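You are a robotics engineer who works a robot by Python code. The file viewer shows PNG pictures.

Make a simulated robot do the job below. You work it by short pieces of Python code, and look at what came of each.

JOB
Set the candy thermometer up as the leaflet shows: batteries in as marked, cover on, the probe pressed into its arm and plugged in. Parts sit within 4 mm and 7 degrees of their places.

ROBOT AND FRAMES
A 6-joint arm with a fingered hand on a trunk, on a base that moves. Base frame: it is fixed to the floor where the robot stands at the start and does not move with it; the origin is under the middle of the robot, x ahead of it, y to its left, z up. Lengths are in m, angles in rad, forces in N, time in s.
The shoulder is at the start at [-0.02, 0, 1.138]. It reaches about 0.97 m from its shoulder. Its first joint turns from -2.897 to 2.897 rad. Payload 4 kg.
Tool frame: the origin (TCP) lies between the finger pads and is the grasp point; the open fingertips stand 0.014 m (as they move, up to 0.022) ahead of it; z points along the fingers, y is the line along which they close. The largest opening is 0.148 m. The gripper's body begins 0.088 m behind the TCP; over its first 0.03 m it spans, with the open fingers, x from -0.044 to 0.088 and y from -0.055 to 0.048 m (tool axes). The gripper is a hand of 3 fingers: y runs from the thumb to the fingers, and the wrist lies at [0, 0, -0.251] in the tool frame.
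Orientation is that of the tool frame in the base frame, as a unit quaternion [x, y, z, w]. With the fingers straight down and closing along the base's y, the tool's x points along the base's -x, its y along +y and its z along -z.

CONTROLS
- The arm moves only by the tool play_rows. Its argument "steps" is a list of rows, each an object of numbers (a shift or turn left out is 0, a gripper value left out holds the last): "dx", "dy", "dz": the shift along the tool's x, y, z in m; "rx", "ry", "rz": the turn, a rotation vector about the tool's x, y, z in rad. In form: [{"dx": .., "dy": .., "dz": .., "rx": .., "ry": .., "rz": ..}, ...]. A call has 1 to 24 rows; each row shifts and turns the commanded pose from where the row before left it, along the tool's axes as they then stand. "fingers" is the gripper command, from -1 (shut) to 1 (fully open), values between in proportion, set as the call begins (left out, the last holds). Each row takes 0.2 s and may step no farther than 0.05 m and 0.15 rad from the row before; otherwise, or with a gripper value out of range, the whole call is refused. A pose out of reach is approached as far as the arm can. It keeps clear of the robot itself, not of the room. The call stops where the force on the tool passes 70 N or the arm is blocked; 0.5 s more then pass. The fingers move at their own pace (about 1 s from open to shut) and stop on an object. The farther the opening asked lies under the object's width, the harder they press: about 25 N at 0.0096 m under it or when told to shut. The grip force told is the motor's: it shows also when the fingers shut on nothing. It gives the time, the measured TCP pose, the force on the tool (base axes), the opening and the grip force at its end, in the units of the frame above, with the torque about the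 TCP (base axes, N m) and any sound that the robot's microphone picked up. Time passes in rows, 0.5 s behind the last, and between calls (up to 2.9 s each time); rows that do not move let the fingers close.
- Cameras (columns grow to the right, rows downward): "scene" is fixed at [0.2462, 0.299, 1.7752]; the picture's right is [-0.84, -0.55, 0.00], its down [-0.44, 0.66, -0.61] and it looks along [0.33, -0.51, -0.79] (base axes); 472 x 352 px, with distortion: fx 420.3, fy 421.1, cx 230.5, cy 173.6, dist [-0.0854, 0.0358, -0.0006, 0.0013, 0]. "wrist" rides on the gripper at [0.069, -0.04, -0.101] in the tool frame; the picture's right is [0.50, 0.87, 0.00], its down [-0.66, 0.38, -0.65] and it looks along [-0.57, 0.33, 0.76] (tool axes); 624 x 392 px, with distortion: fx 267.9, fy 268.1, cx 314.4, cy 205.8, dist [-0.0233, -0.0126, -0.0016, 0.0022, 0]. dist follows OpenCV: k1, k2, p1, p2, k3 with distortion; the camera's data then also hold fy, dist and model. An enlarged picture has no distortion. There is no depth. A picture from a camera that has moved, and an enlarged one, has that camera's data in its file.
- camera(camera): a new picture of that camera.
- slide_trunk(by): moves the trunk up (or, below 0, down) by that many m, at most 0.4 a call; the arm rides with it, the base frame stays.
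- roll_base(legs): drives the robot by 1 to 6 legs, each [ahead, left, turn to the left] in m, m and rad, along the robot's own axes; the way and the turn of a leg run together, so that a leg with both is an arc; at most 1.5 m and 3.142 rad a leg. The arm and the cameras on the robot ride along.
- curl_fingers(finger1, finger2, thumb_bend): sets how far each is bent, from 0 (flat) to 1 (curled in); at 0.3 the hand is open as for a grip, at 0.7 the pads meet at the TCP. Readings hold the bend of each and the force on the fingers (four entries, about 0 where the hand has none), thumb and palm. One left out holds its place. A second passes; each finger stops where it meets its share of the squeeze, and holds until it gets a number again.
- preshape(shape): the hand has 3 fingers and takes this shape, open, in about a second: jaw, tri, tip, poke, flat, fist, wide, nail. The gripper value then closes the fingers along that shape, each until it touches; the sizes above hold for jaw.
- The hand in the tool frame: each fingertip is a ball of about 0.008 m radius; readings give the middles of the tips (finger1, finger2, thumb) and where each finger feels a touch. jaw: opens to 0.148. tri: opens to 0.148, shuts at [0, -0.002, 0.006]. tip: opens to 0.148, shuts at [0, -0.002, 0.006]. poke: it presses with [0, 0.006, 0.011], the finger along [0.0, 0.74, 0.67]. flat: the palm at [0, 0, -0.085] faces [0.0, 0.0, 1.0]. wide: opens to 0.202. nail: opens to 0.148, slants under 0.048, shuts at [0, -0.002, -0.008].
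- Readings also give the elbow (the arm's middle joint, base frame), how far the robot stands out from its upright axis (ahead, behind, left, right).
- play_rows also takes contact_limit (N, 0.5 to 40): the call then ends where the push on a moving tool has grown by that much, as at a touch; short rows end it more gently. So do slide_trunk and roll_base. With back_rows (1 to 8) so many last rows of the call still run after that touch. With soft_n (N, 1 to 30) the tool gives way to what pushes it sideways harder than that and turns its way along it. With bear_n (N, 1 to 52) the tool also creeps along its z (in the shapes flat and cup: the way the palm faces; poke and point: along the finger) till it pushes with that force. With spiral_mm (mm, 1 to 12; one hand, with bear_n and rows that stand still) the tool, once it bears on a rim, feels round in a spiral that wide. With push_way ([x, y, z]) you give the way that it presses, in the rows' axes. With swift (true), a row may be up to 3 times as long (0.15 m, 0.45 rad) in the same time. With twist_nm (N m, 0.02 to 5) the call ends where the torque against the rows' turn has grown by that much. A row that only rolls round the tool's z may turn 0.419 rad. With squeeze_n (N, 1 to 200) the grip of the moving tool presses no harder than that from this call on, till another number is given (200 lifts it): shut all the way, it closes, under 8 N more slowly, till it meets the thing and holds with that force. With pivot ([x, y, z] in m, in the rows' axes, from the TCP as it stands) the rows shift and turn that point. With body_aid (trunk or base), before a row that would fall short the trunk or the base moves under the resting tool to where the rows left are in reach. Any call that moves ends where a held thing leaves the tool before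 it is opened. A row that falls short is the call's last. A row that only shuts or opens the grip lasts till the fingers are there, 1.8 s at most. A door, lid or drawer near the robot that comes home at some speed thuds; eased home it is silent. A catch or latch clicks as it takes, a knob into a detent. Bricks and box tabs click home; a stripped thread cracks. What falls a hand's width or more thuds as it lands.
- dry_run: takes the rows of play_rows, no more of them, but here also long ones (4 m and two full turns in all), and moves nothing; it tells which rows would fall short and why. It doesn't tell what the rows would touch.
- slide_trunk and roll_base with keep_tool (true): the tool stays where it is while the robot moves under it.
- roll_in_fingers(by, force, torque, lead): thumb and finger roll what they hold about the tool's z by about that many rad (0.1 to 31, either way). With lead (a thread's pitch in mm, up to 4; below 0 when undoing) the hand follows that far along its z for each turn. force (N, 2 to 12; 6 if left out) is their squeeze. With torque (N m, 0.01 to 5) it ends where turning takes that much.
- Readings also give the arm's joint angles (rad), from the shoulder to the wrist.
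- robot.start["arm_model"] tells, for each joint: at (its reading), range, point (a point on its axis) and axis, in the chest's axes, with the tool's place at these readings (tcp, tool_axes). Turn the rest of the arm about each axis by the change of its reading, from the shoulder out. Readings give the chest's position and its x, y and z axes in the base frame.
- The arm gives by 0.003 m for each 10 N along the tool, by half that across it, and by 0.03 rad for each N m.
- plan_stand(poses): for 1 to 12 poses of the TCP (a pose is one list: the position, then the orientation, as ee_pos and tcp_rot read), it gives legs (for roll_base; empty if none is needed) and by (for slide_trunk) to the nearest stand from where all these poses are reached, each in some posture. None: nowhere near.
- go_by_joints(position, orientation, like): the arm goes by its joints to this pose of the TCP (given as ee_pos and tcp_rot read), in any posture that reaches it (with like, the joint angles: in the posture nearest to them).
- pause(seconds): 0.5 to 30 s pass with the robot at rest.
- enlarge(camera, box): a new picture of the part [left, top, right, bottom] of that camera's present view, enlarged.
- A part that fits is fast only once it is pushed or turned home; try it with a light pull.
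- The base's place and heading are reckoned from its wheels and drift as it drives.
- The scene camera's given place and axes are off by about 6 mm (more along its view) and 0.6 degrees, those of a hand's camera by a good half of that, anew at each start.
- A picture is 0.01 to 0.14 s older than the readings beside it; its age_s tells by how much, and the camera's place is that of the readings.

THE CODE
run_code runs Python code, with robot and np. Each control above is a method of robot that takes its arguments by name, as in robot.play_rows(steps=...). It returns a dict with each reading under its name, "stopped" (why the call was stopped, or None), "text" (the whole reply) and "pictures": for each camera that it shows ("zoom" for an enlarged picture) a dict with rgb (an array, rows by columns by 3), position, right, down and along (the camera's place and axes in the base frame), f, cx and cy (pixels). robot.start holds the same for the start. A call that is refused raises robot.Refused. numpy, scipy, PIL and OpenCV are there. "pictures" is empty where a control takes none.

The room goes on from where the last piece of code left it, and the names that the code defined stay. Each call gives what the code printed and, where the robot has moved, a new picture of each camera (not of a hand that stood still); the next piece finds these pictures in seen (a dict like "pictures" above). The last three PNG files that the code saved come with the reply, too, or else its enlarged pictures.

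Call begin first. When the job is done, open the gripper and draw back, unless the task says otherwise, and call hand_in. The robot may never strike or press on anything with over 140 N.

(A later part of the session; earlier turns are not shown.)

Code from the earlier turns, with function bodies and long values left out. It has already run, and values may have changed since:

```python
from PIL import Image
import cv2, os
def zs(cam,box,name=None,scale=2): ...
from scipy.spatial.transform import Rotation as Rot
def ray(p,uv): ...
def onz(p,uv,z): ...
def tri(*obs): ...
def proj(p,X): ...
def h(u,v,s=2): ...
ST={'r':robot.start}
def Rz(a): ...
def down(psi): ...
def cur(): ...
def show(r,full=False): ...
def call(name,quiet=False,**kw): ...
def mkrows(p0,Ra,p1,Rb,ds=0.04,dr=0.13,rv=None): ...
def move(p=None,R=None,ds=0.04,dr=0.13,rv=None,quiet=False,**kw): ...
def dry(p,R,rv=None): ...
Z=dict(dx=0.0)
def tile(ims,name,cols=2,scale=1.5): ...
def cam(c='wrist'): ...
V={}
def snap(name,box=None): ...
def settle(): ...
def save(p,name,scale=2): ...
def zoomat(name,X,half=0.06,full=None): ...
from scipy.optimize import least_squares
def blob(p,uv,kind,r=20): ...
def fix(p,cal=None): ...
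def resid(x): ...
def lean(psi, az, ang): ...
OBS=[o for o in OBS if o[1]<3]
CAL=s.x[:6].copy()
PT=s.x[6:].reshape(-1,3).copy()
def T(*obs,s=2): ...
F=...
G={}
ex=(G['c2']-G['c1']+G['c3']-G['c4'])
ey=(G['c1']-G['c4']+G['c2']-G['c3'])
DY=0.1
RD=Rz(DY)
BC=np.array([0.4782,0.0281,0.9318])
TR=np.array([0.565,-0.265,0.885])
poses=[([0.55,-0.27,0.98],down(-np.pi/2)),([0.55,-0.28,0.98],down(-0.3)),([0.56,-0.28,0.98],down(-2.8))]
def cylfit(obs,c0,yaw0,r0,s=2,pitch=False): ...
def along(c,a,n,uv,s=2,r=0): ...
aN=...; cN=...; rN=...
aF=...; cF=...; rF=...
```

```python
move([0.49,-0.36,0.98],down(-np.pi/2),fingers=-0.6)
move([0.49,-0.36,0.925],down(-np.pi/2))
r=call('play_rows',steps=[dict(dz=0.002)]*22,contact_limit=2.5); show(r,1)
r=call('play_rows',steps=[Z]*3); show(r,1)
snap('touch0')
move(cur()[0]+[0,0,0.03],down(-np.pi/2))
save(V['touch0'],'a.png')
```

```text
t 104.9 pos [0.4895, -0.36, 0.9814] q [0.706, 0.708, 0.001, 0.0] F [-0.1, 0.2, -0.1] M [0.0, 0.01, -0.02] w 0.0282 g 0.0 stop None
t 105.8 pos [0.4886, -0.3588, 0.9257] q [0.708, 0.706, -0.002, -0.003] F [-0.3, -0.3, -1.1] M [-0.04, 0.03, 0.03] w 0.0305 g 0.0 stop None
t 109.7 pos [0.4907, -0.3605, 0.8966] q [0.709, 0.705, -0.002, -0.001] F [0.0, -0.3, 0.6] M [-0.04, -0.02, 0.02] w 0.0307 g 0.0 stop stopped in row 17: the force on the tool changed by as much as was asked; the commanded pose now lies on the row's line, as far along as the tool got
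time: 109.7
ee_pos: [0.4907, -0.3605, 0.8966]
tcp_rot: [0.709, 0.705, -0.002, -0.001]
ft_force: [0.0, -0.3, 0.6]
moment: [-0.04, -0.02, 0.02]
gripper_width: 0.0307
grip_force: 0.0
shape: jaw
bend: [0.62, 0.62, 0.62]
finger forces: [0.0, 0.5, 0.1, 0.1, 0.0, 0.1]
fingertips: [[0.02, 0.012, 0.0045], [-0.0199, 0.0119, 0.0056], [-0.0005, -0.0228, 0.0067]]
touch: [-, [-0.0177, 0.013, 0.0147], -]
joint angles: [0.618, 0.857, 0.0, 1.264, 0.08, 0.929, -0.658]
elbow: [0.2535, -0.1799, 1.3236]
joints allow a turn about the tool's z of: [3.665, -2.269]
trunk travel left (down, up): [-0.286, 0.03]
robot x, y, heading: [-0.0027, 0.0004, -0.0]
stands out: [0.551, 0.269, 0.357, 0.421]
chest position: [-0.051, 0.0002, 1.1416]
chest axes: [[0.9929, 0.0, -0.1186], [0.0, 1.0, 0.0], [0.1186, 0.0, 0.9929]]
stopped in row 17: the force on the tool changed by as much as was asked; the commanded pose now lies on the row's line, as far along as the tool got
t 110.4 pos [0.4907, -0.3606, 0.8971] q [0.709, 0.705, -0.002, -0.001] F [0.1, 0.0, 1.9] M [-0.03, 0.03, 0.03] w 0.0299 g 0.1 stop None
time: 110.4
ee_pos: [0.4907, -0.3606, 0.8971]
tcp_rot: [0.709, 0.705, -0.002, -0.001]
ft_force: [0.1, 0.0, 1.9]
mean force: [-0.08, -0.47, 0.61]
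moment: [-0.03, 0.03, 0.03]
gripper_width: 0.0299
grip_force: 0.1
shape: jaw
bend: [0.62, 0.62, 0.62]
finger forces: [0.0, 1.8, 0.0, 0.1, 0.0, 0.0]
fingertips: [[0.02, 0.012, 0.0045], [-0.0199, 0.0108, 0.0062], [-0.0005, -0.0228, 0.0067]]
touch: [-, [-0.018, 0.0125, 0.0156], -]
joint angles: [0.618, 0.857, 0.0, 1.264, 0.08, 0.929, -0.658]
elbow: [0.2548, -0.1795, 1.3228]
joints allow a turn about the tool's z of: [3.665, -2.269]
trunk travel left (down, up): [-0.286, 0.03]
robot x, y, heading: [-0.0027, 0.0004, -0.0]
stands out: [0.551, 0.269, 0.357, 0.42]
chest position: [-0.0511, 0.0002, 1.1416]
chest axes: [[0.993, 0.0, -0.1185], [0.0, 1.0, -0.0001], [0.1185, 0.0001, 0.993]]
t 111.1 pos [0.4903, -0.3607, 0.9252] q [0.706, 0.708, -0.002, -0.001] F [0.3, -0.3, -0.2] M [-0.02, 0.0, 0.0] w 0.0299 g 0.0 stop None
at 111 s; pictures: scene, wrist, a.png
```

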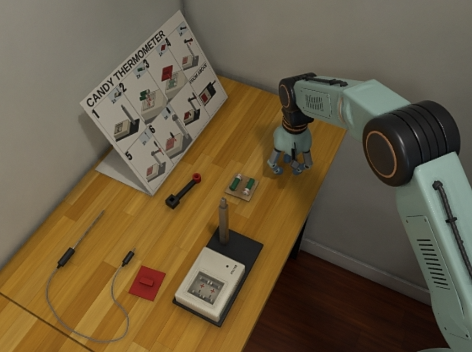

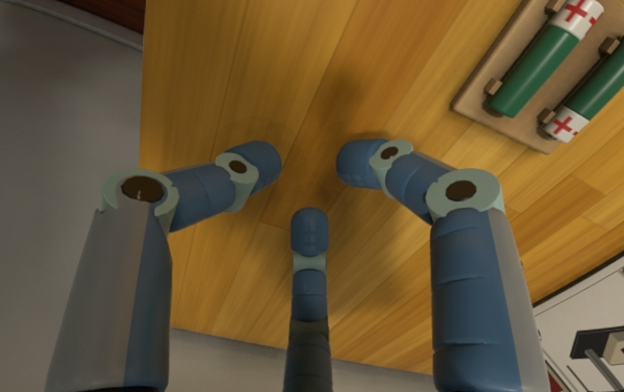

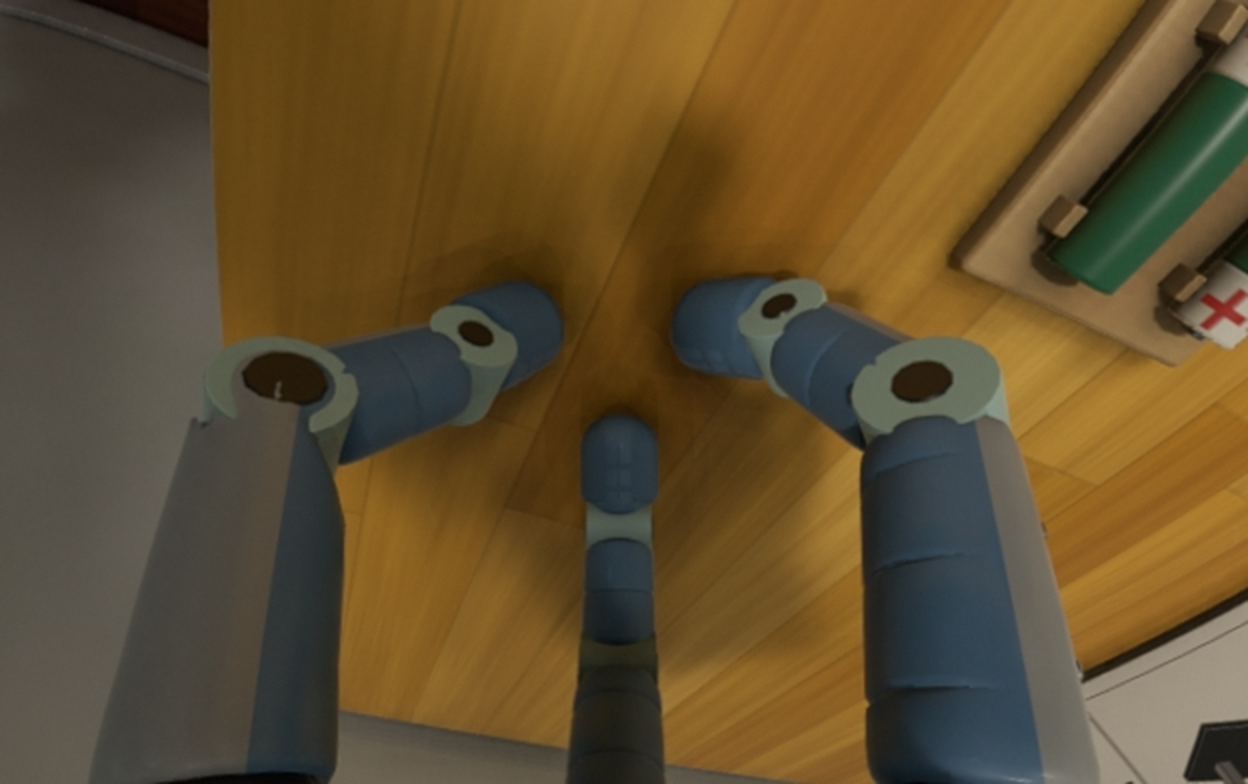

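```python
move([0.55,-0.30,0.96],down(-np.pi/2+0.147))
settle()
ref=None
for i in range(7):
    call('play_rows',quiet=True,steps=[dict(dz=-0.006,dx=0.004*(-1)**i),dict(dz=0.006,dx=-0.004*(-1)**i),Z,Z])
    p=zs('wrist',[300,20,460,120]); g=cv2.cvtColor(p['rgb'],cv2.COLOR_RGB2GRAY).astype(np.float32)
    if ref is None: ref=g
    sh=cv2.phaseCorrelate(ref.copy(),g.copy(),cv2.createHanningWindow(g.shape[::-1],cv2.CV_32F))[0]
    print(ST['r']['ee_pos'],(cur()[1]*down(-np.pi/2+0.147).inv()).as_rotvec(),p['position'],np.array(sh)/p['f']*150,ST['r']['joint angles'])
save(p,'a.png',1)
```

```text
t 112.1 pos [0.5502, -0.2989, 0.9604] q [0.655, 0.756, 0.0, 0.001] F [0.4, 0.1, 0.3] M [0.03, 0.01, -0.02] w 0.0306 g 0.0 stop None
[0.55, -0.2989, 0.9605] [ 0.      0.     -0.0054] [ 0.5004 -0.2381  1.0608] [ 0.0748 -0.    ] [0.492, 0.81, 0.0, 1.136, 0.065, 1.091, -0.661]
[0.5511, -0.2994, 0.9605] [ 0.0015 -0.0013 -0.0054] [ 0.5005 -0.2386  1.0613] [ 0.167  -0.6111] [0.492, 0.81, 0.0, 1.134, 0.065, 1.093, -0.661]
[0.5502, -0.2986, 0.9597] [ 0.0015 -0.0013 -0.0054] [ 0.5005 -0.2378  1.0606] [-0.2171  0.3634] [0.492, 0.81, 0.0, 1.136, 0.065, 1.091, -0.66]
[0.5503, -0.2989, 0.9601] [ 0.0015 -0.0013 -0.0054] [ 0.5006 -0.238   1.061 ] [-0.1641 -0.0743] [0.492, 0.81, 0.0, 1.136, 0.065, 1.091, -0.66]
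[0.5501, -0.299, 0.9593] [ 0.      0.     -0.0054] [ 0.5011 -0.2378  1.0606] [0.2557 0.1217] [0.492, 0.81, 0.0, 1.136, 0.065, 1.091, -0.661]
[0.5508, -0.3001, 0.9591] [ 0.0015 -0.0013 -0.0054] [ 0.5013 -0.2382  1.0611] [ 0.3215 -0.5889] [0.492, 0.812, 0.0, 1.134, 0.065, 1.093, -0.661]
[0.5507, -0.2996, 0.9586] [ 0.      0.     -0.0054] [ 0.5013 -0.2377  1.0606] [0.0391 0.1477] [0.492, 0.812, 0.0, 1.134, 0.065, 1.091, -0.661]
at 119 s; pictures: scene, wrist, a.png
```

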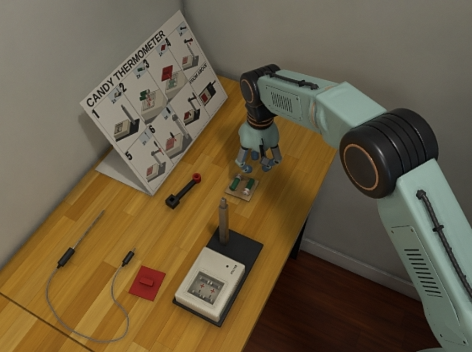

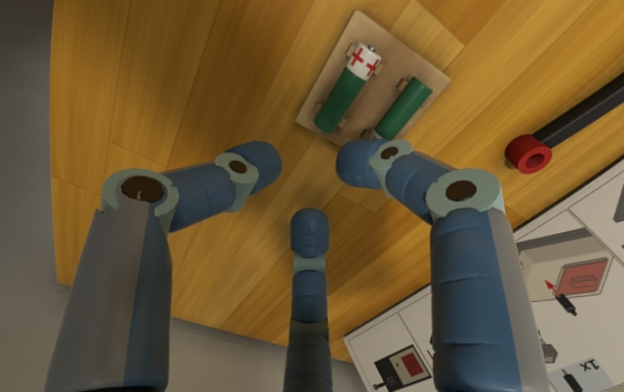

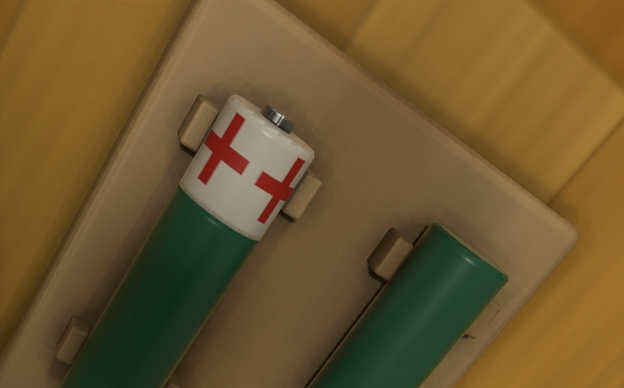

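```python
def wcmd(w): return float(np.clip(w/0.074-1,-1,1))
def goto(p,R,tol=0.0007,n=2,**kw):
    r=move(p,R,quiet=True,**kw)
    if r['stopped']: show(r); return r
    kw.pop('fingers',None)
    for i in range(n):
        p0,Ra=cur()
        if np.linalg.norm(p0-p)<tol and (Ra*R.inv()).magnitude()<0.006: break
        r=move(p,R,quiet=True,**kw)
        if r['stopped']: break
    show(r); return r
def tcp_in(p): 
    return p['tp'],p['tR']
def overlay(n,pts=(),lines=(),name='a.png',scale=2,tips=True):
    p=V[n]; q=fix(p); im=np.array(Image.fromarray(p['rgb']).resize((p['rgb'].shape[1]*scale,p['rgb'].shape[0]*scale),Image.LANCZOS))
    def P(X): 
        uv=(proj(q,X)+.5)*scale-.5; return [tuple(int(round(a)) for a in w) for w in uv]
    for X in pts: cv2.circle(im,P(X)[0],3,(0,255,255),-1)
    for L in lines:
        L=P(np.array(L))
        for a,b in zip(L[:-1],L[1:]): cv2.line(im,a,b,(255,255,0),1)
    if tips:
        for t in ST['r']['fingertips']:
            X=p['tp']+p['tR'].apply(t); d=np.dot(X-q['position'],q['along'])
            cv2.circle(im,P(X)[0],int(0.008/d*q['f']*scale),(255,0,255),1)
    Image.fromarray(im).save(name)
PSI_T=-np.pi/2+0.147; RT=down(PSI_T)
CF=cF+aF*0.0018; CN=cN+aN*(-0.002)
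pg=CF+RT.apply([0,0.007,0])+[0,0,0.0116]
goto(pg+[0,0,0.04],RT,fingers=wcmd(0.035))
goto(pg+[0,0,0.016],RT); settle(); print(ST['r']['fingertips'])
snap('g0',[200,95,440,265])
overlay('g0',lines=[[CF-aF*0.0247,CF+aF*0.0247],[CN-aN*0.0247,CN+aN*0.0247]])
zs('scene',[205,140,275,210],'b.png');
```

```text
t 121.0 pos [0.5901, -0.2618, 0.9506] q [0.655, 0.756, 0.0, -0.001] F [0.1, 0.1, -0.6] M [-0.01, -0.03, 0.0] w 0.0354 g 0.0 stop None
t 122.6 pos [0.5919, -0.2621, 0.9286] q [0.655, 0.756, 0.0, 0.0] F [-0.7, -0.9, 0.2] M [0.03, -0.02, 0.0] w 0.0354 g 0.1 stop None
[[0.0218, 0.0126, 0.0061], [-0.0223, 0.0131, 0.0057], [-0.0006, -0.0257, 0.0056]]
at 123 s; pictures: scene, wrist, a.png, b.png
```

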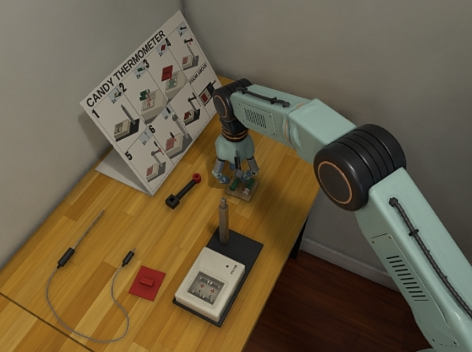

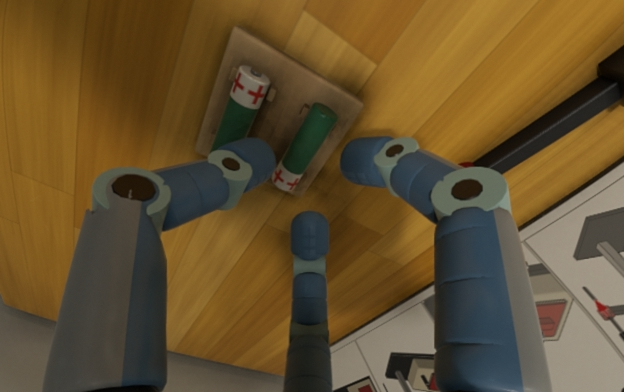

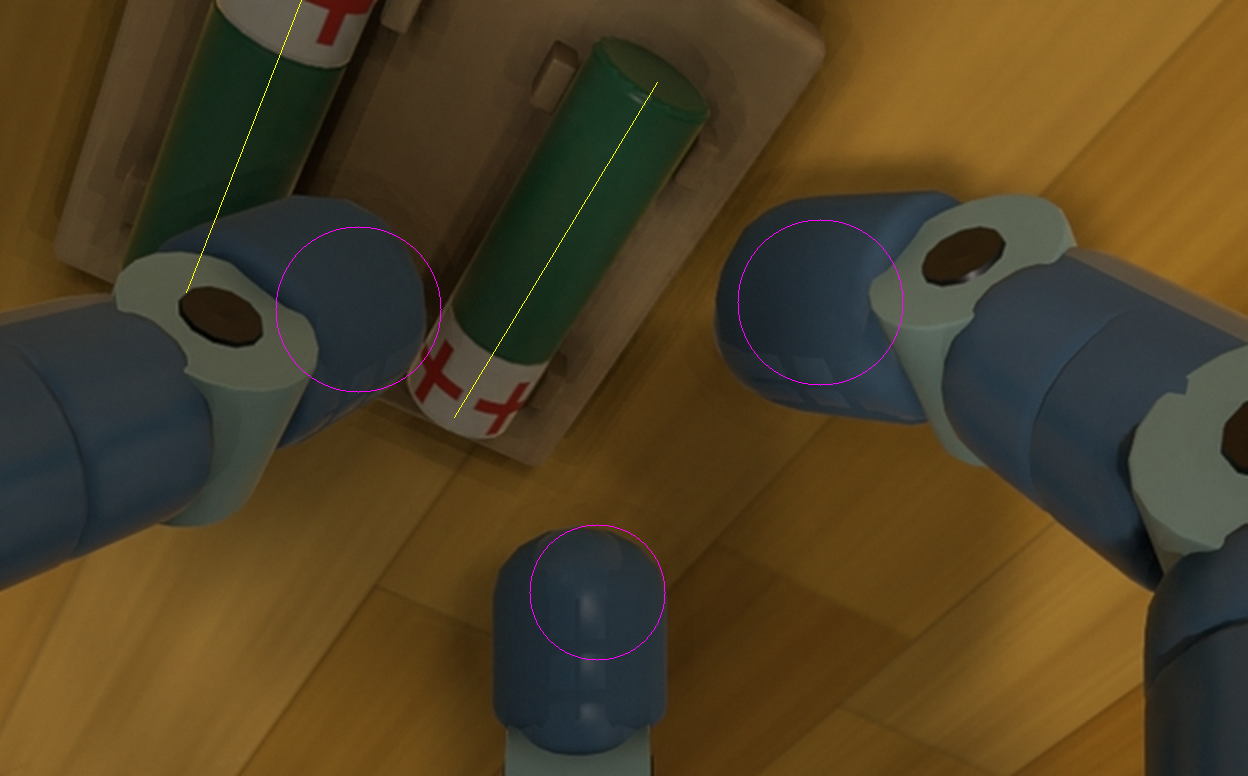

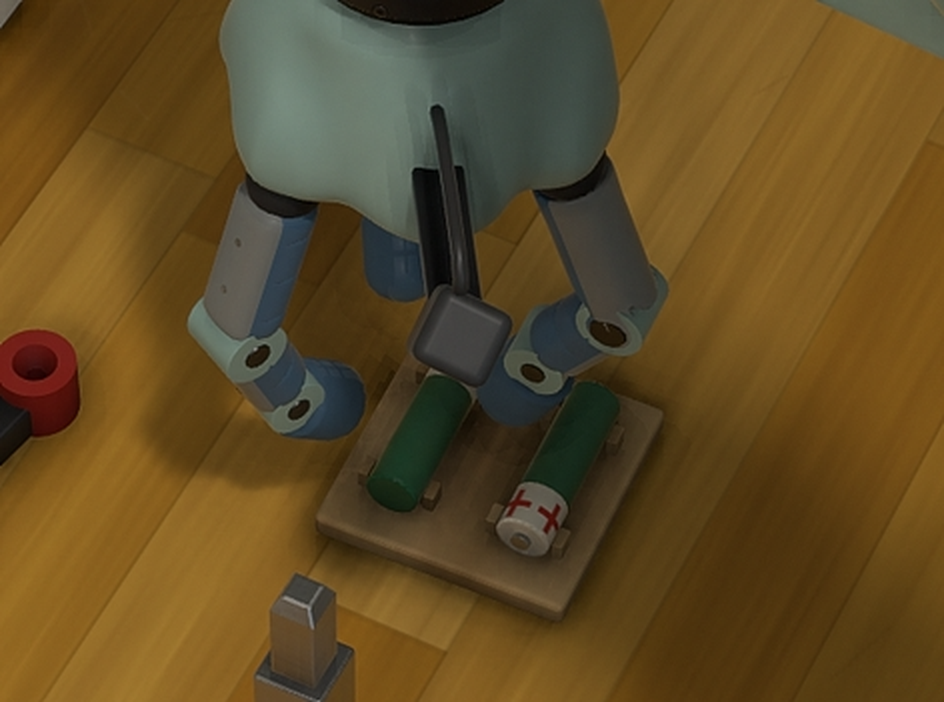

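```python
def camR(p): return Rot.from_matrix(np.stack([p['right'],p['down'],p['along']],1))
A=np.array([p['tR'].inv().apply(p['position']-p['tp']) for p in V.values()]); print(A.mean(0)*1000,A.std(0)*1000)
RR=Rot.concatenate([p['tR'].inv()*camR(p) for p in V.values()]); RCT=RR.mean(); print(RCT.as_matrix(),(RR*RCT.inv()).as_rotvec().std(0))
PCT=A.mean(0)
def toolpose(p):
    R=camR(p)*RCT.inv(); return np.array(p['position'])-R.apply(PCT),R
for n,uvs in {'t0':[(640,250),(520,520),(586,160)],'t1':[(770,405),(470,383),(853,338)],'t2':[(465,335),(690,522),(368,366)]}.items():
    for j,uv in enumerate(uvs): OBS.append((n,3+j,np.array(h(*uv))))
P0=np.r_[PT[:3].ravel(),[0.5573,-0.2479,0.8967,0.5626,-0.283,0.8963,0.5466,-0.2423,0.899]]
def resid2(x): return np.r_[resid(x),(x[0]+0.14*x[4]-0.0022)/0.0001,x[4]/0.001]
s=least_squares(resid2,np.r_[CAL,P0],x_scale=0.001)
print(s.x[:6],'\n',s.x[6:].reshape(-1,3),np.std(s.fun)); print(s.fun[:-8].reshape(18,-1).round(2))
s1=least_squares(resid,np.r_[CAL,P0],x_scale=0.001)
print(s1.x[:6],'\n',s1.x[6:].reshape(-1,3),np.std(s1.fun));
print(toolpose(V['g0'])[0],V['g0']['tp'])
```

```text
[  68.3743  -39.6725 -100.946 ] [0.912  0.8595 0.6985]
[[ 0.4999 -0.6552 -0.5664]
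 [ 0.8661  0.3783  0.3269]
 [ 0.0001 -0.6539  0.7565]] [0.0016 0.0011 0.0012]
[ 0.0022  0.0015  0.0066  0.0073 -0.0004 -0.0023] 
 [[ 0.4672 -0.0372  0.9315]
 [ 0.4671  0.0204  0.9111]
 [ 0.4925  0.0231  0.911 ]
 [ 0.5574 -0.2476  0.8963]
 [ 0.5629 -0.2828  0.8959]
 [ 0.5466 -0.242   0.8986]] 0.5433277895853248
[[-0.21  0.08 -0.16  0.25 -0.15  0.17]
 [-0.41 -0.5  -0.4  -0.5  -0.43 -0.58]
 [-0.6   1.02 -0.58  0.77 -0.63  0.79]
 [ 0.34  0.24  0.32  0.02  0.31  0.02]
 [-1.47  0.61 -1.21  0.44 -1.15  0.65]
 [ 0.42 -0.72  0.35 -0.53  0.3  -0.42]
 [-0.65  0.31 -0.72  0.44 -0.7   0.51]
 [ 0.51 -0.66  0.37 -0.51  0.39 -0.62]
 [ 0.26  0.19  0.15  0.2   0.03  0.19]
 [ 0.81  0.5   0.52  0.41  0.45  0.34]
 [ 1.    0.55  0.51  0.66  0.59  0.78]
 [-0.73 -0.74 -0.67 -0.58 -0.82 -0.51]
 [-0.05 -0.37  0.   -0.31 -0.01 -0.31]
 [-0.03 -0.28 -0.08 -0.42 -0.06 -0.49]
 [-0.27 -0.36 -0.36 -0.32 -0.46 -0.41]
 [ 0.83  0.83  1.11  0.55  0.87  0.73]
 [ 0.6  -0.94  0.55 -0.99  0.21 -0.84]
 [ 0.    0.12  0.14  0.49 -0.33  0.09]]
[ 0.0027  0.0014  0.0071  0.0071 -0.0033  0.0006] 
 [[ 0.467  -0.037   0.9316]
 [ 0.467   0.0206  0.9112]
 [ 0.4924  0.0231  0.9112]
 [ 0.5576 -0.2477  0.8965]
 [ 0.5629 -0.2828  0.8961]
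 [ 0.5468 -0.2421  0.8988]] 0.5378212243237446
[ 0.5912 -0.2623  0.9275] [ 0.5919 -0.262   0.9284]
at 123 s; pictures: none, as the robot has not moved
```

```python
CAL=s.x[:6].copy(); PT=s.x[6:].reshape(-1,3).copy()
def rel(dp,n=1,R=None,**kw):
    # world-frame shift in n rows
    R=cur()[1] if R is None else R
    d=R.inv().apply(np.array(dp,float))/n
    return call('play_rows',steps=[dict(dx=float(d[0]),dy=float(d[1]),dz=float(d[2]))]*n,**kw)
def feel(r=None):
    r=ST['r'] if r is None else r
    print('  ff',r['finger forces'],'tips',r['fingertips'],'touch',r.get('touch'),'mean',r.get('mean force'),'bend',r['bend'], [l for l in r['text'].split('\n') if 'sound' in l or 'hear' in l or 'click' in l])
rel([0.0005,0,-0.010],3)
r=rel([0,0,-0.012],12,contact_limit=2.5); feel()
snap('g1',[200,95,440,265])
overlay('g1',lines=[[CF-aF*0.0247,CF+aF*0.0247],[CN-aN*0.0247,CN+aN*0.0247]])
zs('scene',[205,140,275,210],'b.png');
```

```text
t 124.0 pos [0.593, -0.2617, 0.9169] q [0.655, 0.756, 0.0, 0.0] F [-0.3, -0.2, 0.1] M [-0.02, 0.01, -0.01] w 0.0354 g 0.0 stop None
t 126.8 pos [0.5935, -0.2604, 0.9054] q [0.655, 0.756, 0.0, 0.0] F [-0.3, 0.1, -0.1] M [0.01, -0.02, -0.01] w 0.0354 g 0.0 stop None
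  ff [0.0, 0.1, 0.0, 0.0, 0.0, 0.0] tips [[0.0218, 0.0126, 0.0061], [-0.0223, 0.0131, 0.0057], [-0.0006, -0.0257, 0.0056]] touch None mean None bend [0.61, 0.61, 0.6] []
at 127 s; pictures: scene, wrist, a.png, b.png
```

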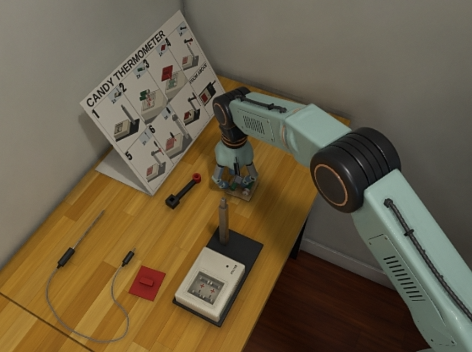

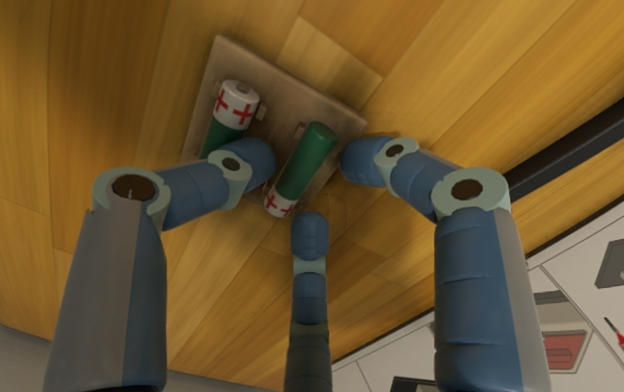

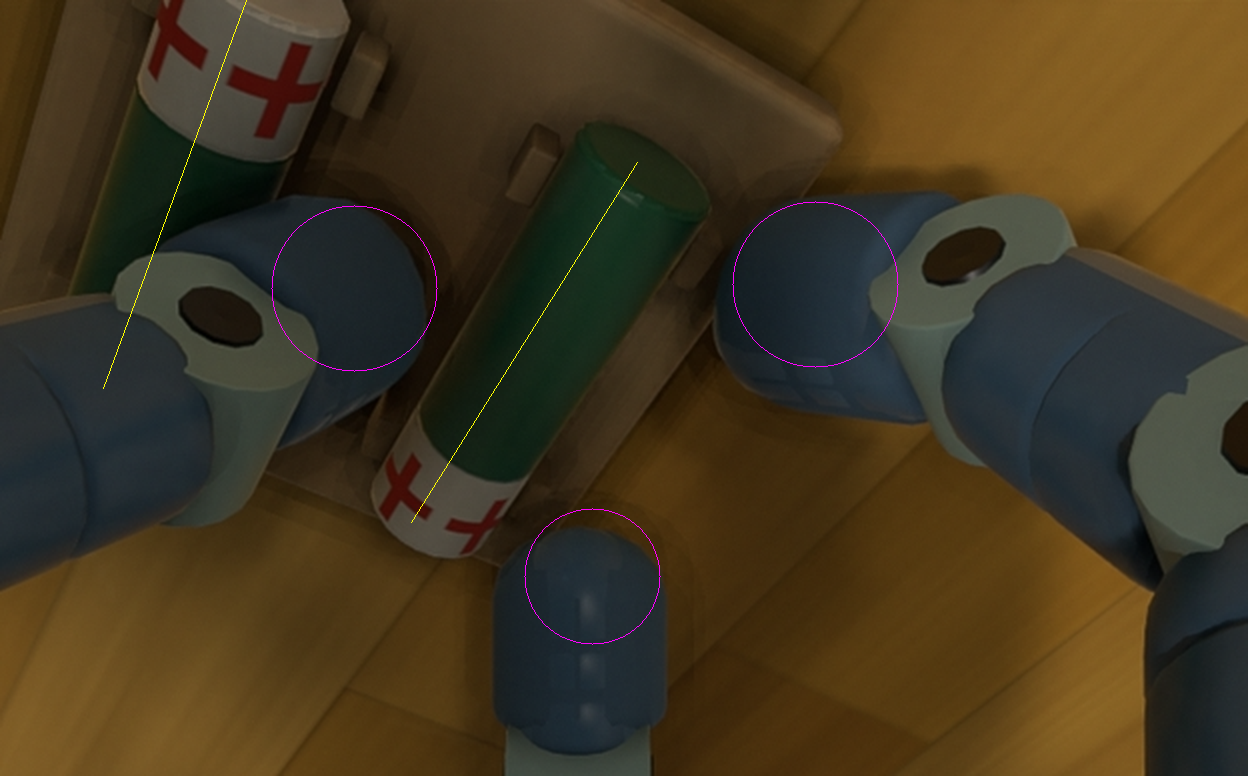

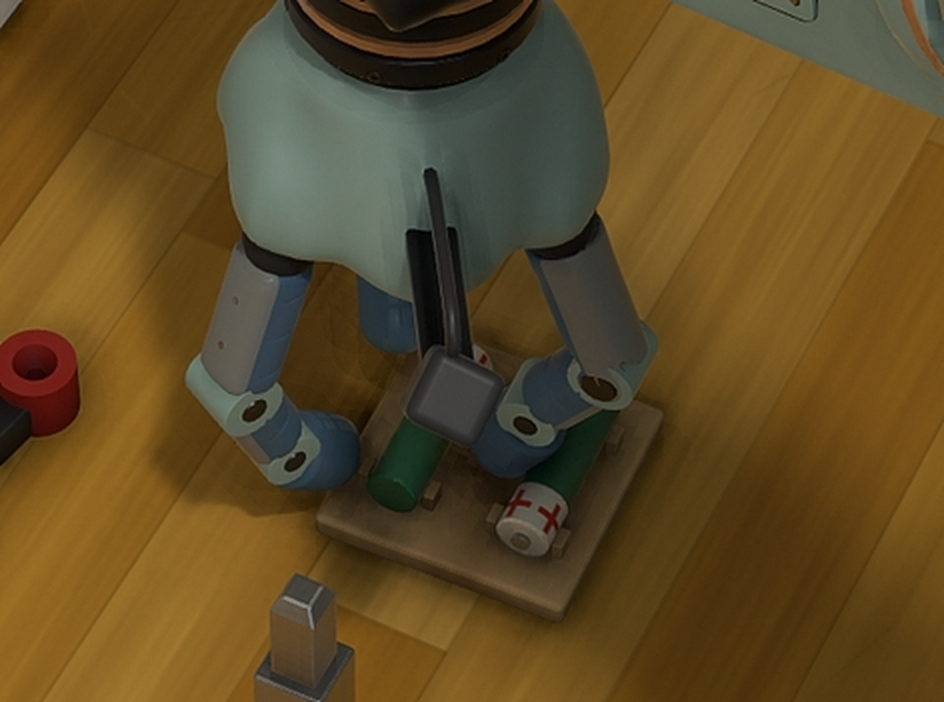

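```python
r=rel([0,0,-0.006],8,contact_limit=2.5); feel()
settle(); feel()
snap('g2',[200,95,440,265])
overlay('g2',lines=[[CF-aF*0.0247,CF+aF*0.0247],[CN-aN*0.0247,CN+aN*0.0247]]); print(toolpose(V['g2'])[0])
```

```text
t 128.8 pos [0.5928, -0.2611, 0.9023] q [0.655, 0.756, 0.0, 0.0] F [-0.3, -0.2, 0.6] M [0.01, 0.03, 0.01] w 0.0358 g 0.0 stop stopped in row 7: the force on the tool changed by as much as was asked; the commanded pose now lies on the row's line, as far along as the tool got
  ff [0.1, 0.1, 0.1, 0.1, 0.4, 0.1] tips [[0.0218, 0.0126, 0.0061], [-0.0223, 0.0131, 0.0057], [-0.0006, -0.0257, 0.0056]] touch [None, None, [0.0004, -0.0284, 0.0152]] mean None bend [0.61, 0.61, 0.6] []
  ff [0.0, 0.1, 0.1, 0.0, 0.2, 0.1] tips [[0.0218, 0.0126, 0.0061], [-0.0223, 0.0131, 0.0057], [-0.0006, -0.0257, 0.0056]] touch [None, None, [0.0001, -0.0282, 0.0147]] mean [-0.29, 0.12, 0.32] bend [0.61, 0.61, 0.6] []
[ 0.5933 -0.2609  0.9025]
at 129 s; pictures: scene, wrist, a.png
```

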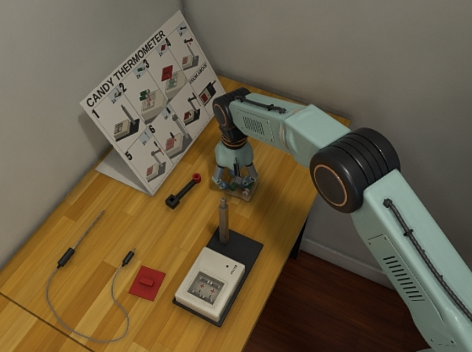

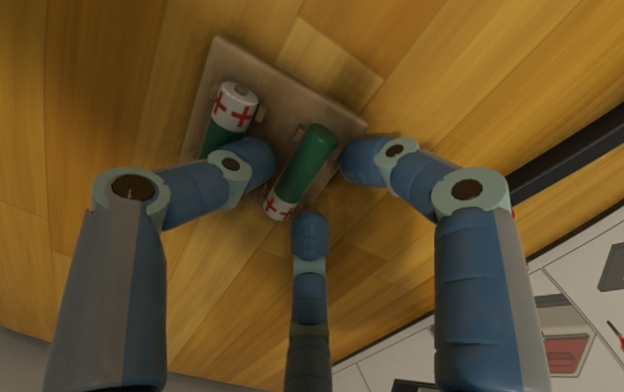

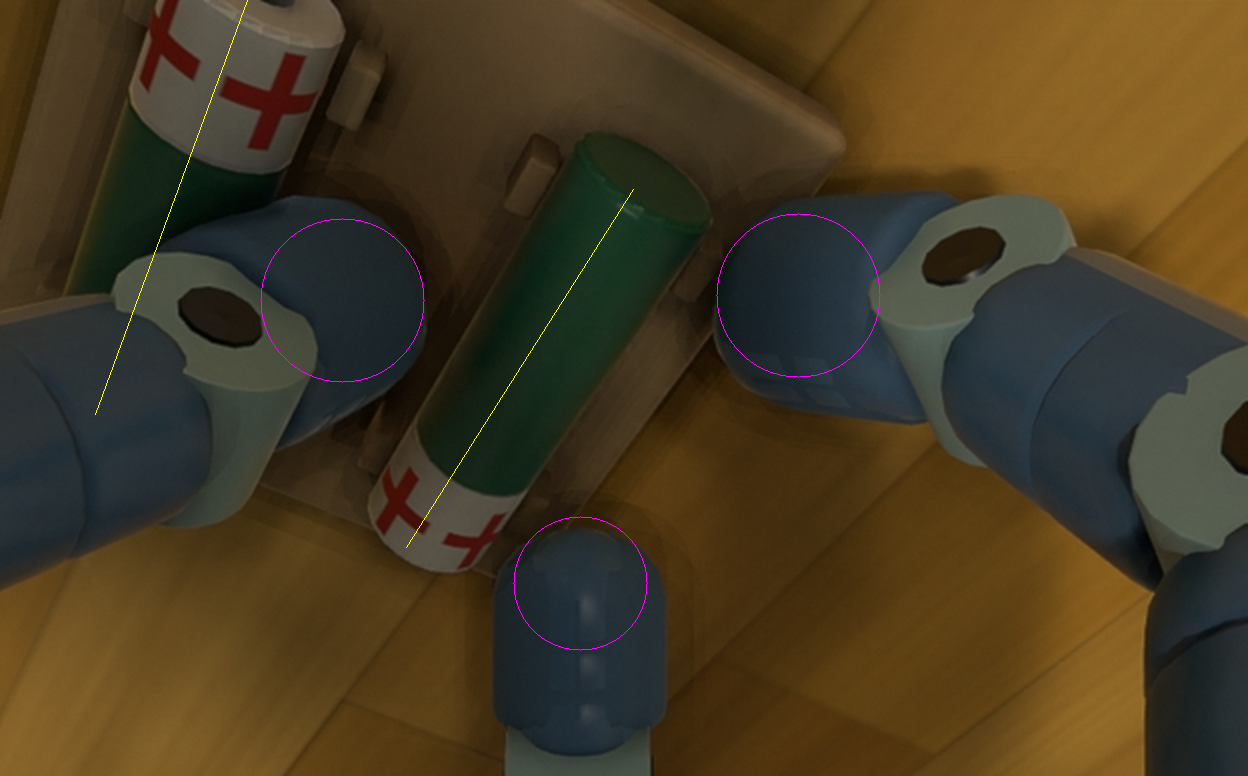

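```python
rel(RT.apply([0,-0.0015,0])+[0,0,0.0045],2)
r=call('play_rows',steps=[Z]*8,fingers=-1,squeeze_n=7); feel()
snap('g3',[200,95,440,265]); save(V['g3'],'a.png')
```

```text
t 130.1 pos [0.5921, -0.261, 0.9082] q [0.655, 0.756, 0.0, 0.0] F [-0.1, 0.2, 0.0] M [0.03, -0.01, -0.04] w 0.0358 g 0.0 stop None
t 132.8 pos [0.5921, -0.261, 0.9084] q [0.655, 0.756, 0.0, 0.001] F [1.0, 0.3, 0.5] M [0.02, 0.04, -0.01] w 0.0193 g 4.8 stop None
  ff [2.2, 2.6, 0.0, 0.0, 4.0, 0.0] tips [[0.0116, 0.0077, 0.0037], [-0.0133, 0.0085, 0.0048], [0.0, -0.0138, 0.005]] touch [[0.0122, 0.0033, 0.0121], [-0.0129, 0.0041, 0.0121], [0.0006, -0.0104, 0.0087]] mean [0.23, -0.44, 0.51] bend [0.68, 0.67, 0.65] []
at 133 s; pictures: scene, wrist, a.png
```

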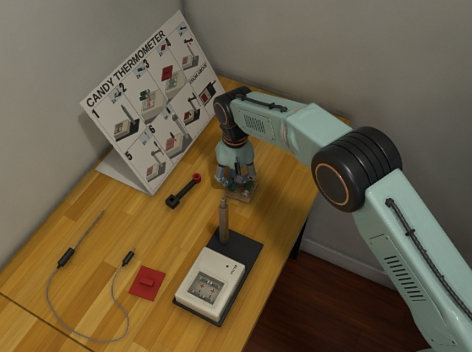

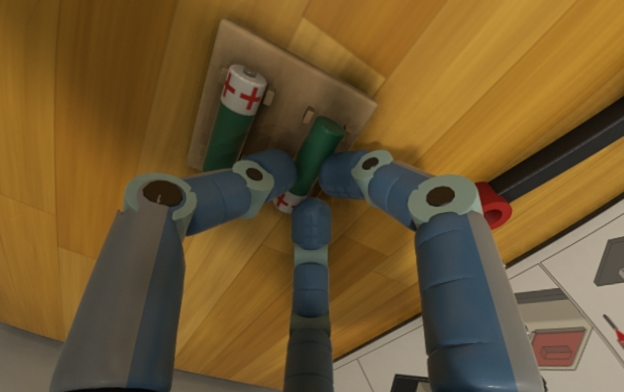

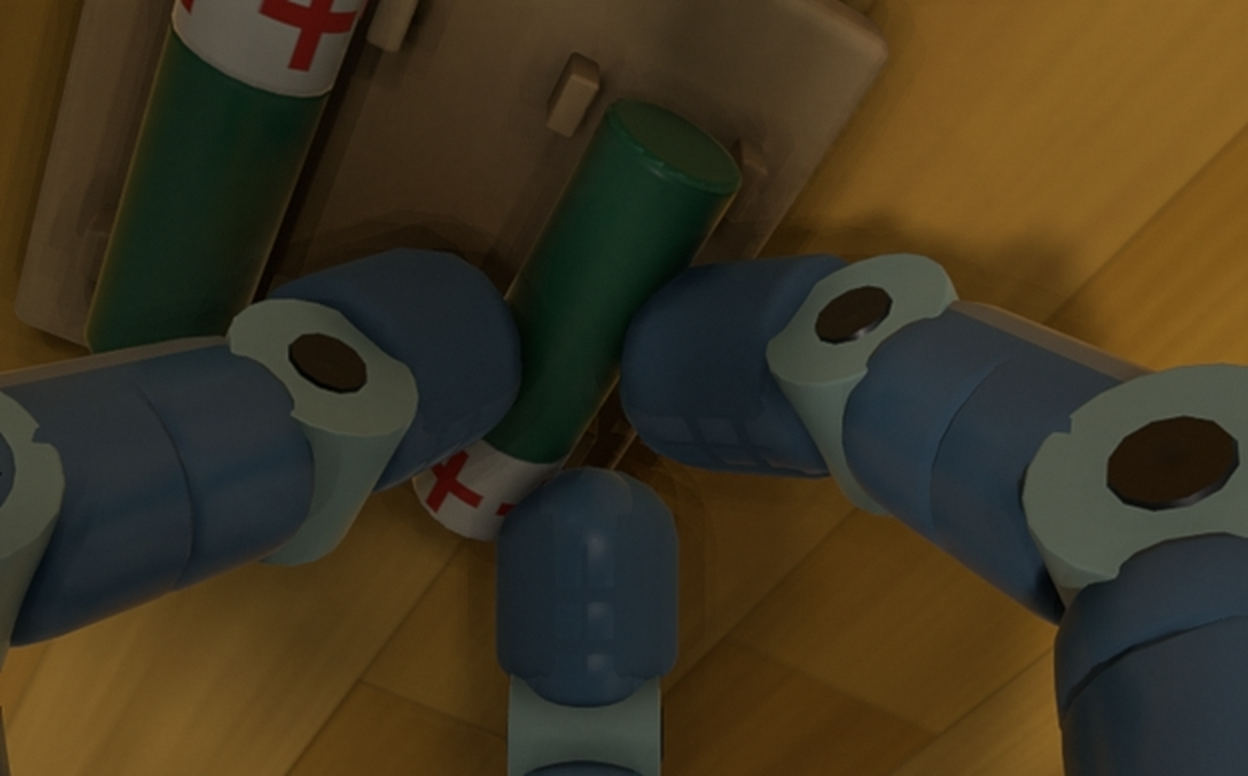

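```python
rel([0,0,0.015],5); feel()
snap('g4',[200,95,440,265])
call('pause',seconds=3); feel()
snap('g5',[200,95,440,265])
tile([V['g4'],V['g5']],'a.png',scale=1.3)
zs('scene',[205,140,275,210],'b.png');
```

```text
t 134.1 pos [0.5926, -0.2612, 0.9224] q [0.656, 0.755, 0.001, 0.0] F [0.6, -0.4, -1.3] M [-0.03, -0.02, -0.02] w 0.0168 g 5.0 stop None
  ff [2.6, 2.4, 0.1, 0.1, 4.6, 0.0] tips [[0.0116, 0.0077, 0.0037], [-0.0131, 0.0079, 0.0052], [0.0, -0.0138, 0.005]] touch [[0.0121, 0.0021, 0.0132], [-0.0127, 0.0037, 0.0112], [0.0, -0.0102, 0.009]] mean None bend [0.68, 0.66, 0.66] []
t 137.1 pos [0.5925, -0.2612, 0.9221] q [0.656, 0.755, 0.001, 0.0] F [0.1, -0.2, -0.1] M [-0.01, 0.0, 0.01] w 0.0167 g 4.7 stop None
  ff [2.6, 2.4, 0.0, 0.1, 4.6, 0.0] tips [[0.0116, 0.0077, 0.0037], [-0.0131, 0.0079, 0.0052], [0.0, -0.0138, 0.005]] touch [[0.012, 0.0019, 0.0125], [-0.0129, 0.0022, 0.0118], [0.0001, -0.0108, 0.0091]] mean [-0.14, -0.16, -0.15] bend [0.68, 0.66, 0.66] []
at 137 s; pictures: scene, wrist, a.png, b.png
```

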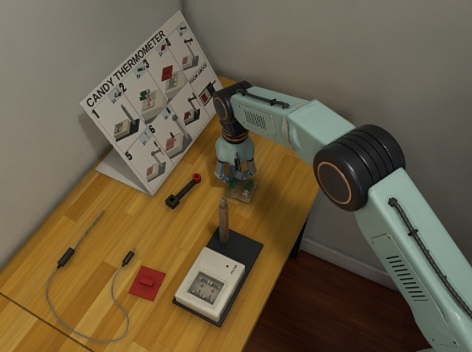

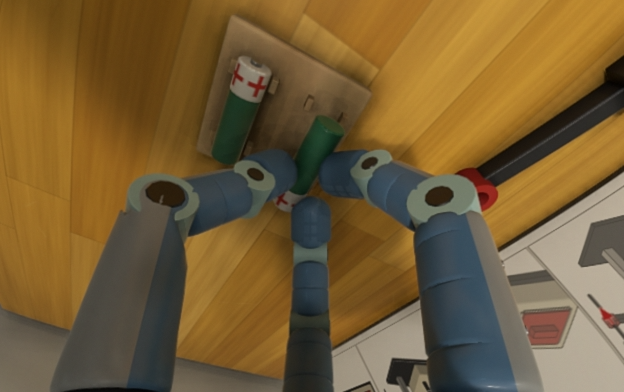

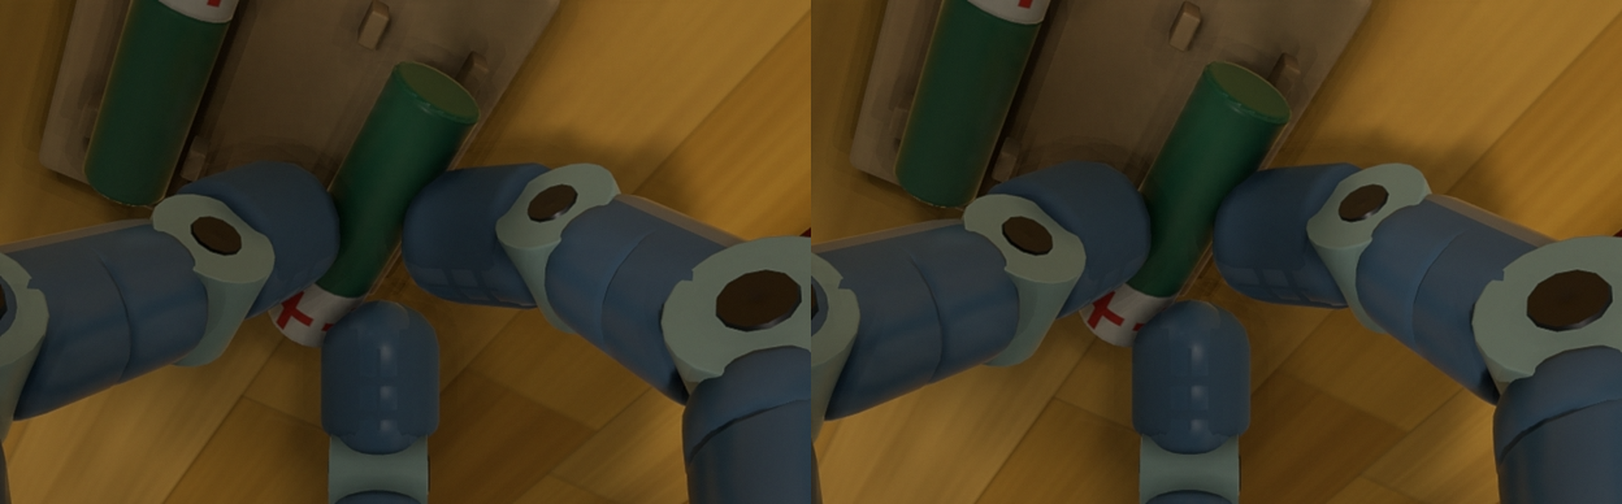

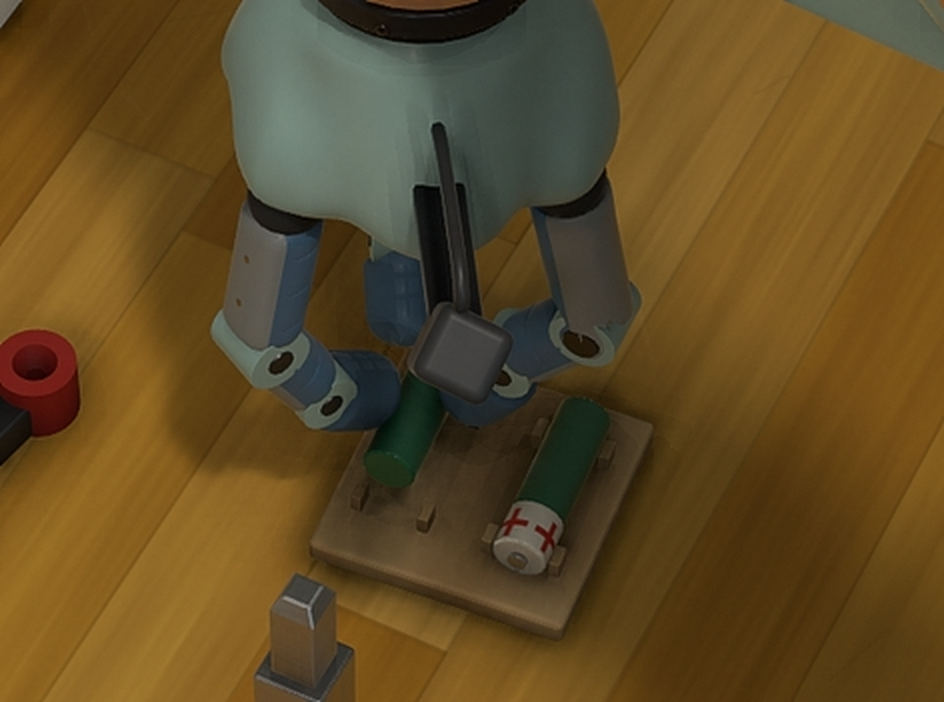

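```python
RB=down(-np.pi/2+0.099); RD=Rz(0.099)
SLOT_A=BC+RD.apply([-0.0124,-0.0003,0]); SLOT_B=BC+RD.apply([0.0128,-0.0003,0])
move([0.57,-0.26,1.13],RB,ds=0.025)
pB=SLOT_B+RB.apply([0,0.0035,0])
move([pB[0],pB[1],1.13],RB,ds=0.025)
goto([pB[0],pB[1],0.975],RB,ds=0.025); settle(); feel()
snap('h0',[230,70,400,250]); save(V['h0'],'a.png')
```

```text
t 139.3 pos [0.5676, -0.2604, 1.1295] q [0.67, 0.742, -0.002, 0.001] F [0.1, 0.6, -0.6] M [0.02, 0.02, 0.01] w 0.0167 g 4.7 stop None
t 142.2 pos [0.4956, 0.0285, 1.1311] q [0.67, 0.742, 0.002, 0.0] F [0.2, 0.3, -0.3] M [0.05, 0.03, 0.01] w 0.0167 g 5.3 stop None
t 145.2 pos [0.4951, 0.03, 0.9743] q [0.674, 0.739, -0.003, 0.002] F [0.1, -0.6, 0.4] M [0.0, -0.01, 0.0] w 0.0169 g 4.7 stop None
  ff [2.9, 3.0, 0.0, 0.0, 5.6, 0.1] tips [[0.0115, 0.0085, 0.0042], [-0.0128, 0.0085, 0.0046], [0.0, -0.0138, 0.005]] touch [[0.0129, 0.0024, 0.0127], [-0.0148, 0.003, 0.0128], [0.0001, -0.0105, 0.0087]] mean [0.06, 0.03, -0.03] bend [0.68, 0.66, 0.66] []
at 146 s; pictures: scene, wrist, a.png
```

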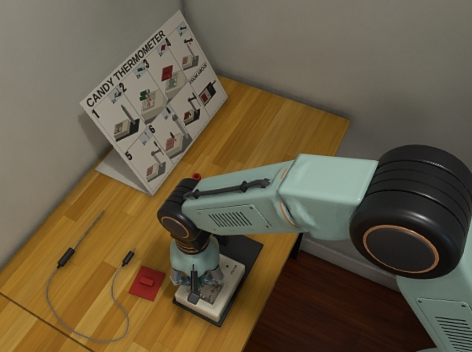

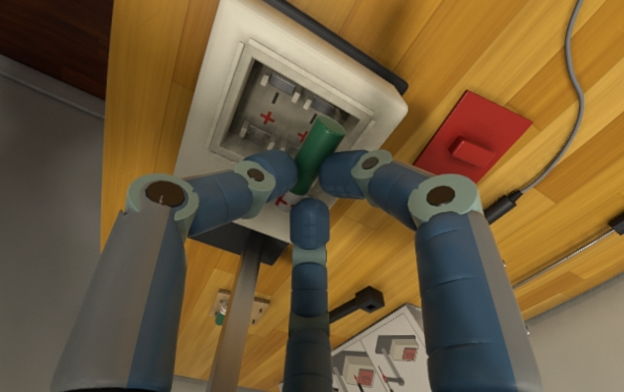

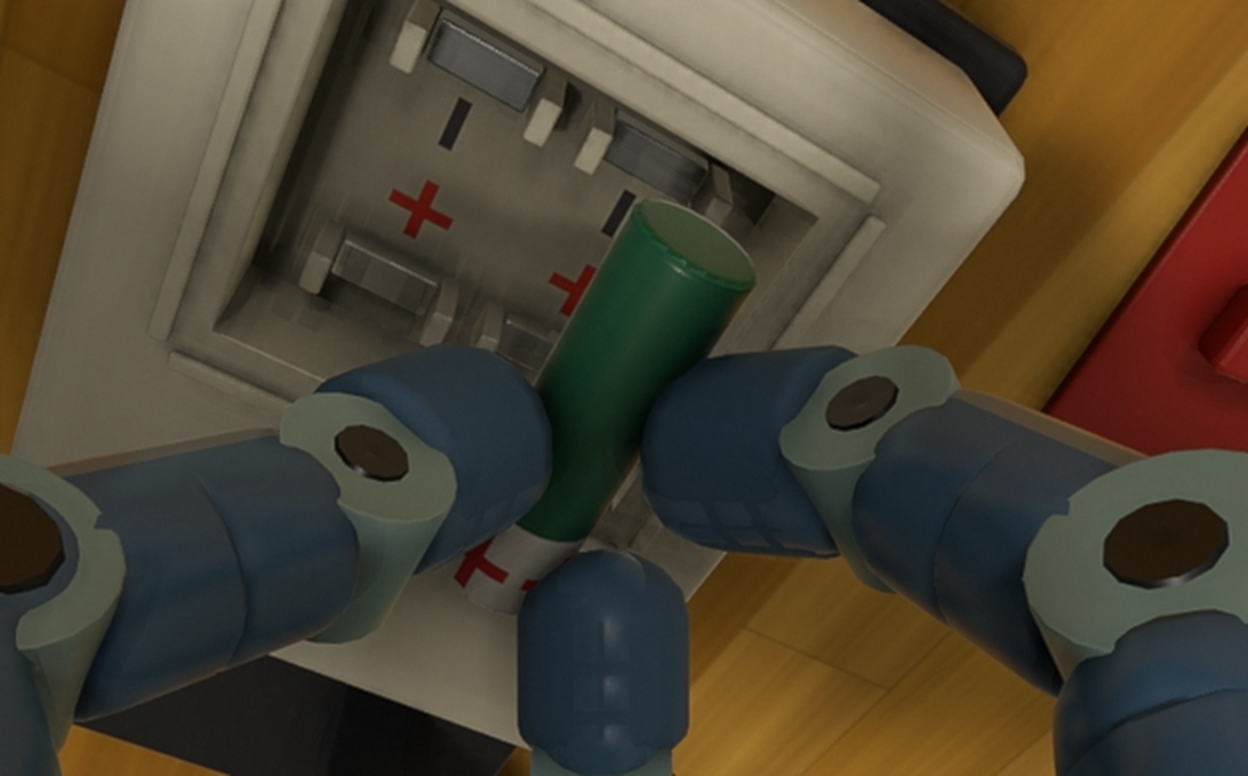

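```python
def toolcam(p):
    q=dict(p); M=RCT.as_matrix(); q['position']=PCT.copy(); q['right'],q['down'],q['along']=M.T
    return fix(q)
print('band',along(cN,aN,'t1',(731,330),r=rN)-along(cN,aN,'t1',(410,305),r=rN), along(cF,aF,'t1',(801,598),r=rF)-along(cF,aF,'t1',(517,580),r=rF))
def circ(c,a,r,n=60):
    u=np.cross(a,[0.1,0.2,1.0]);u/=np.linalg.norm(u);v=np.cross(a,u);t=np.linspace(0,2*np.pi,n)
    return c+r*(np.outer(np.cos(t),u)+np.outer(np.sin(t),v))
def d2poly(uv,P):
    A=P[:-1];B=P[1:];d=B-A;t=np.clip(((uv-A)*d).sum(1)/((d*d).sum(1)+1e-12),0,1)
    return np.min(np.linalg.norm(A+d*t[:,None]-uv,axis=1))
def silh(q,c,a,r,l0,l1):
    w=np.array(q['position'])-c; w=w-a*(w@a); D=np.linalg.norm(w); w/=D; n=np.cross(a,w); ca=r/D; sa=np.sqrt(1-ca*ca)
    return [np.array([c+a*l+r*(w*ca+s_*n*sa) for l in(l0,l1)]) for s_ in(1,-1)]
def draw(p,q,lines,name='a.png',scale=2):
    im=np.array(Image.fromarray(p['rgb']).resize((p['rgb'].shape[1]*scale,p['rgb'].shape[0]*scale),Image.LANCZOS))
    for L in lines:
        uv=(proj(q,np.array(L))+.5)*scale-.5
        cv2.polylines(im,[np.round(uv*16).astype(np.int32)],False,(255,255,0),1,cv2.LINE_AA,4)
    Image.fromarray(im).save(name)
def batlines(q,c,a):
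    # c: middle of body, a: toward + end
    return [circ(c-a*.024,a,.007),circ(c+a*.024,a,.007),circ(c+a*.0115,a,.007)]+silh(q,c,a,.007,-.024,.024)
q=toolcam(V['h0'])
draw(V['h0'],q,batlines(q,np.array([0.001,-0.0037,0.0107]),np.array([-1.,0,0])))
```

```text
band 0.0350345133044182 0.03503754824382531
at 146 s; pictures: a.png
```

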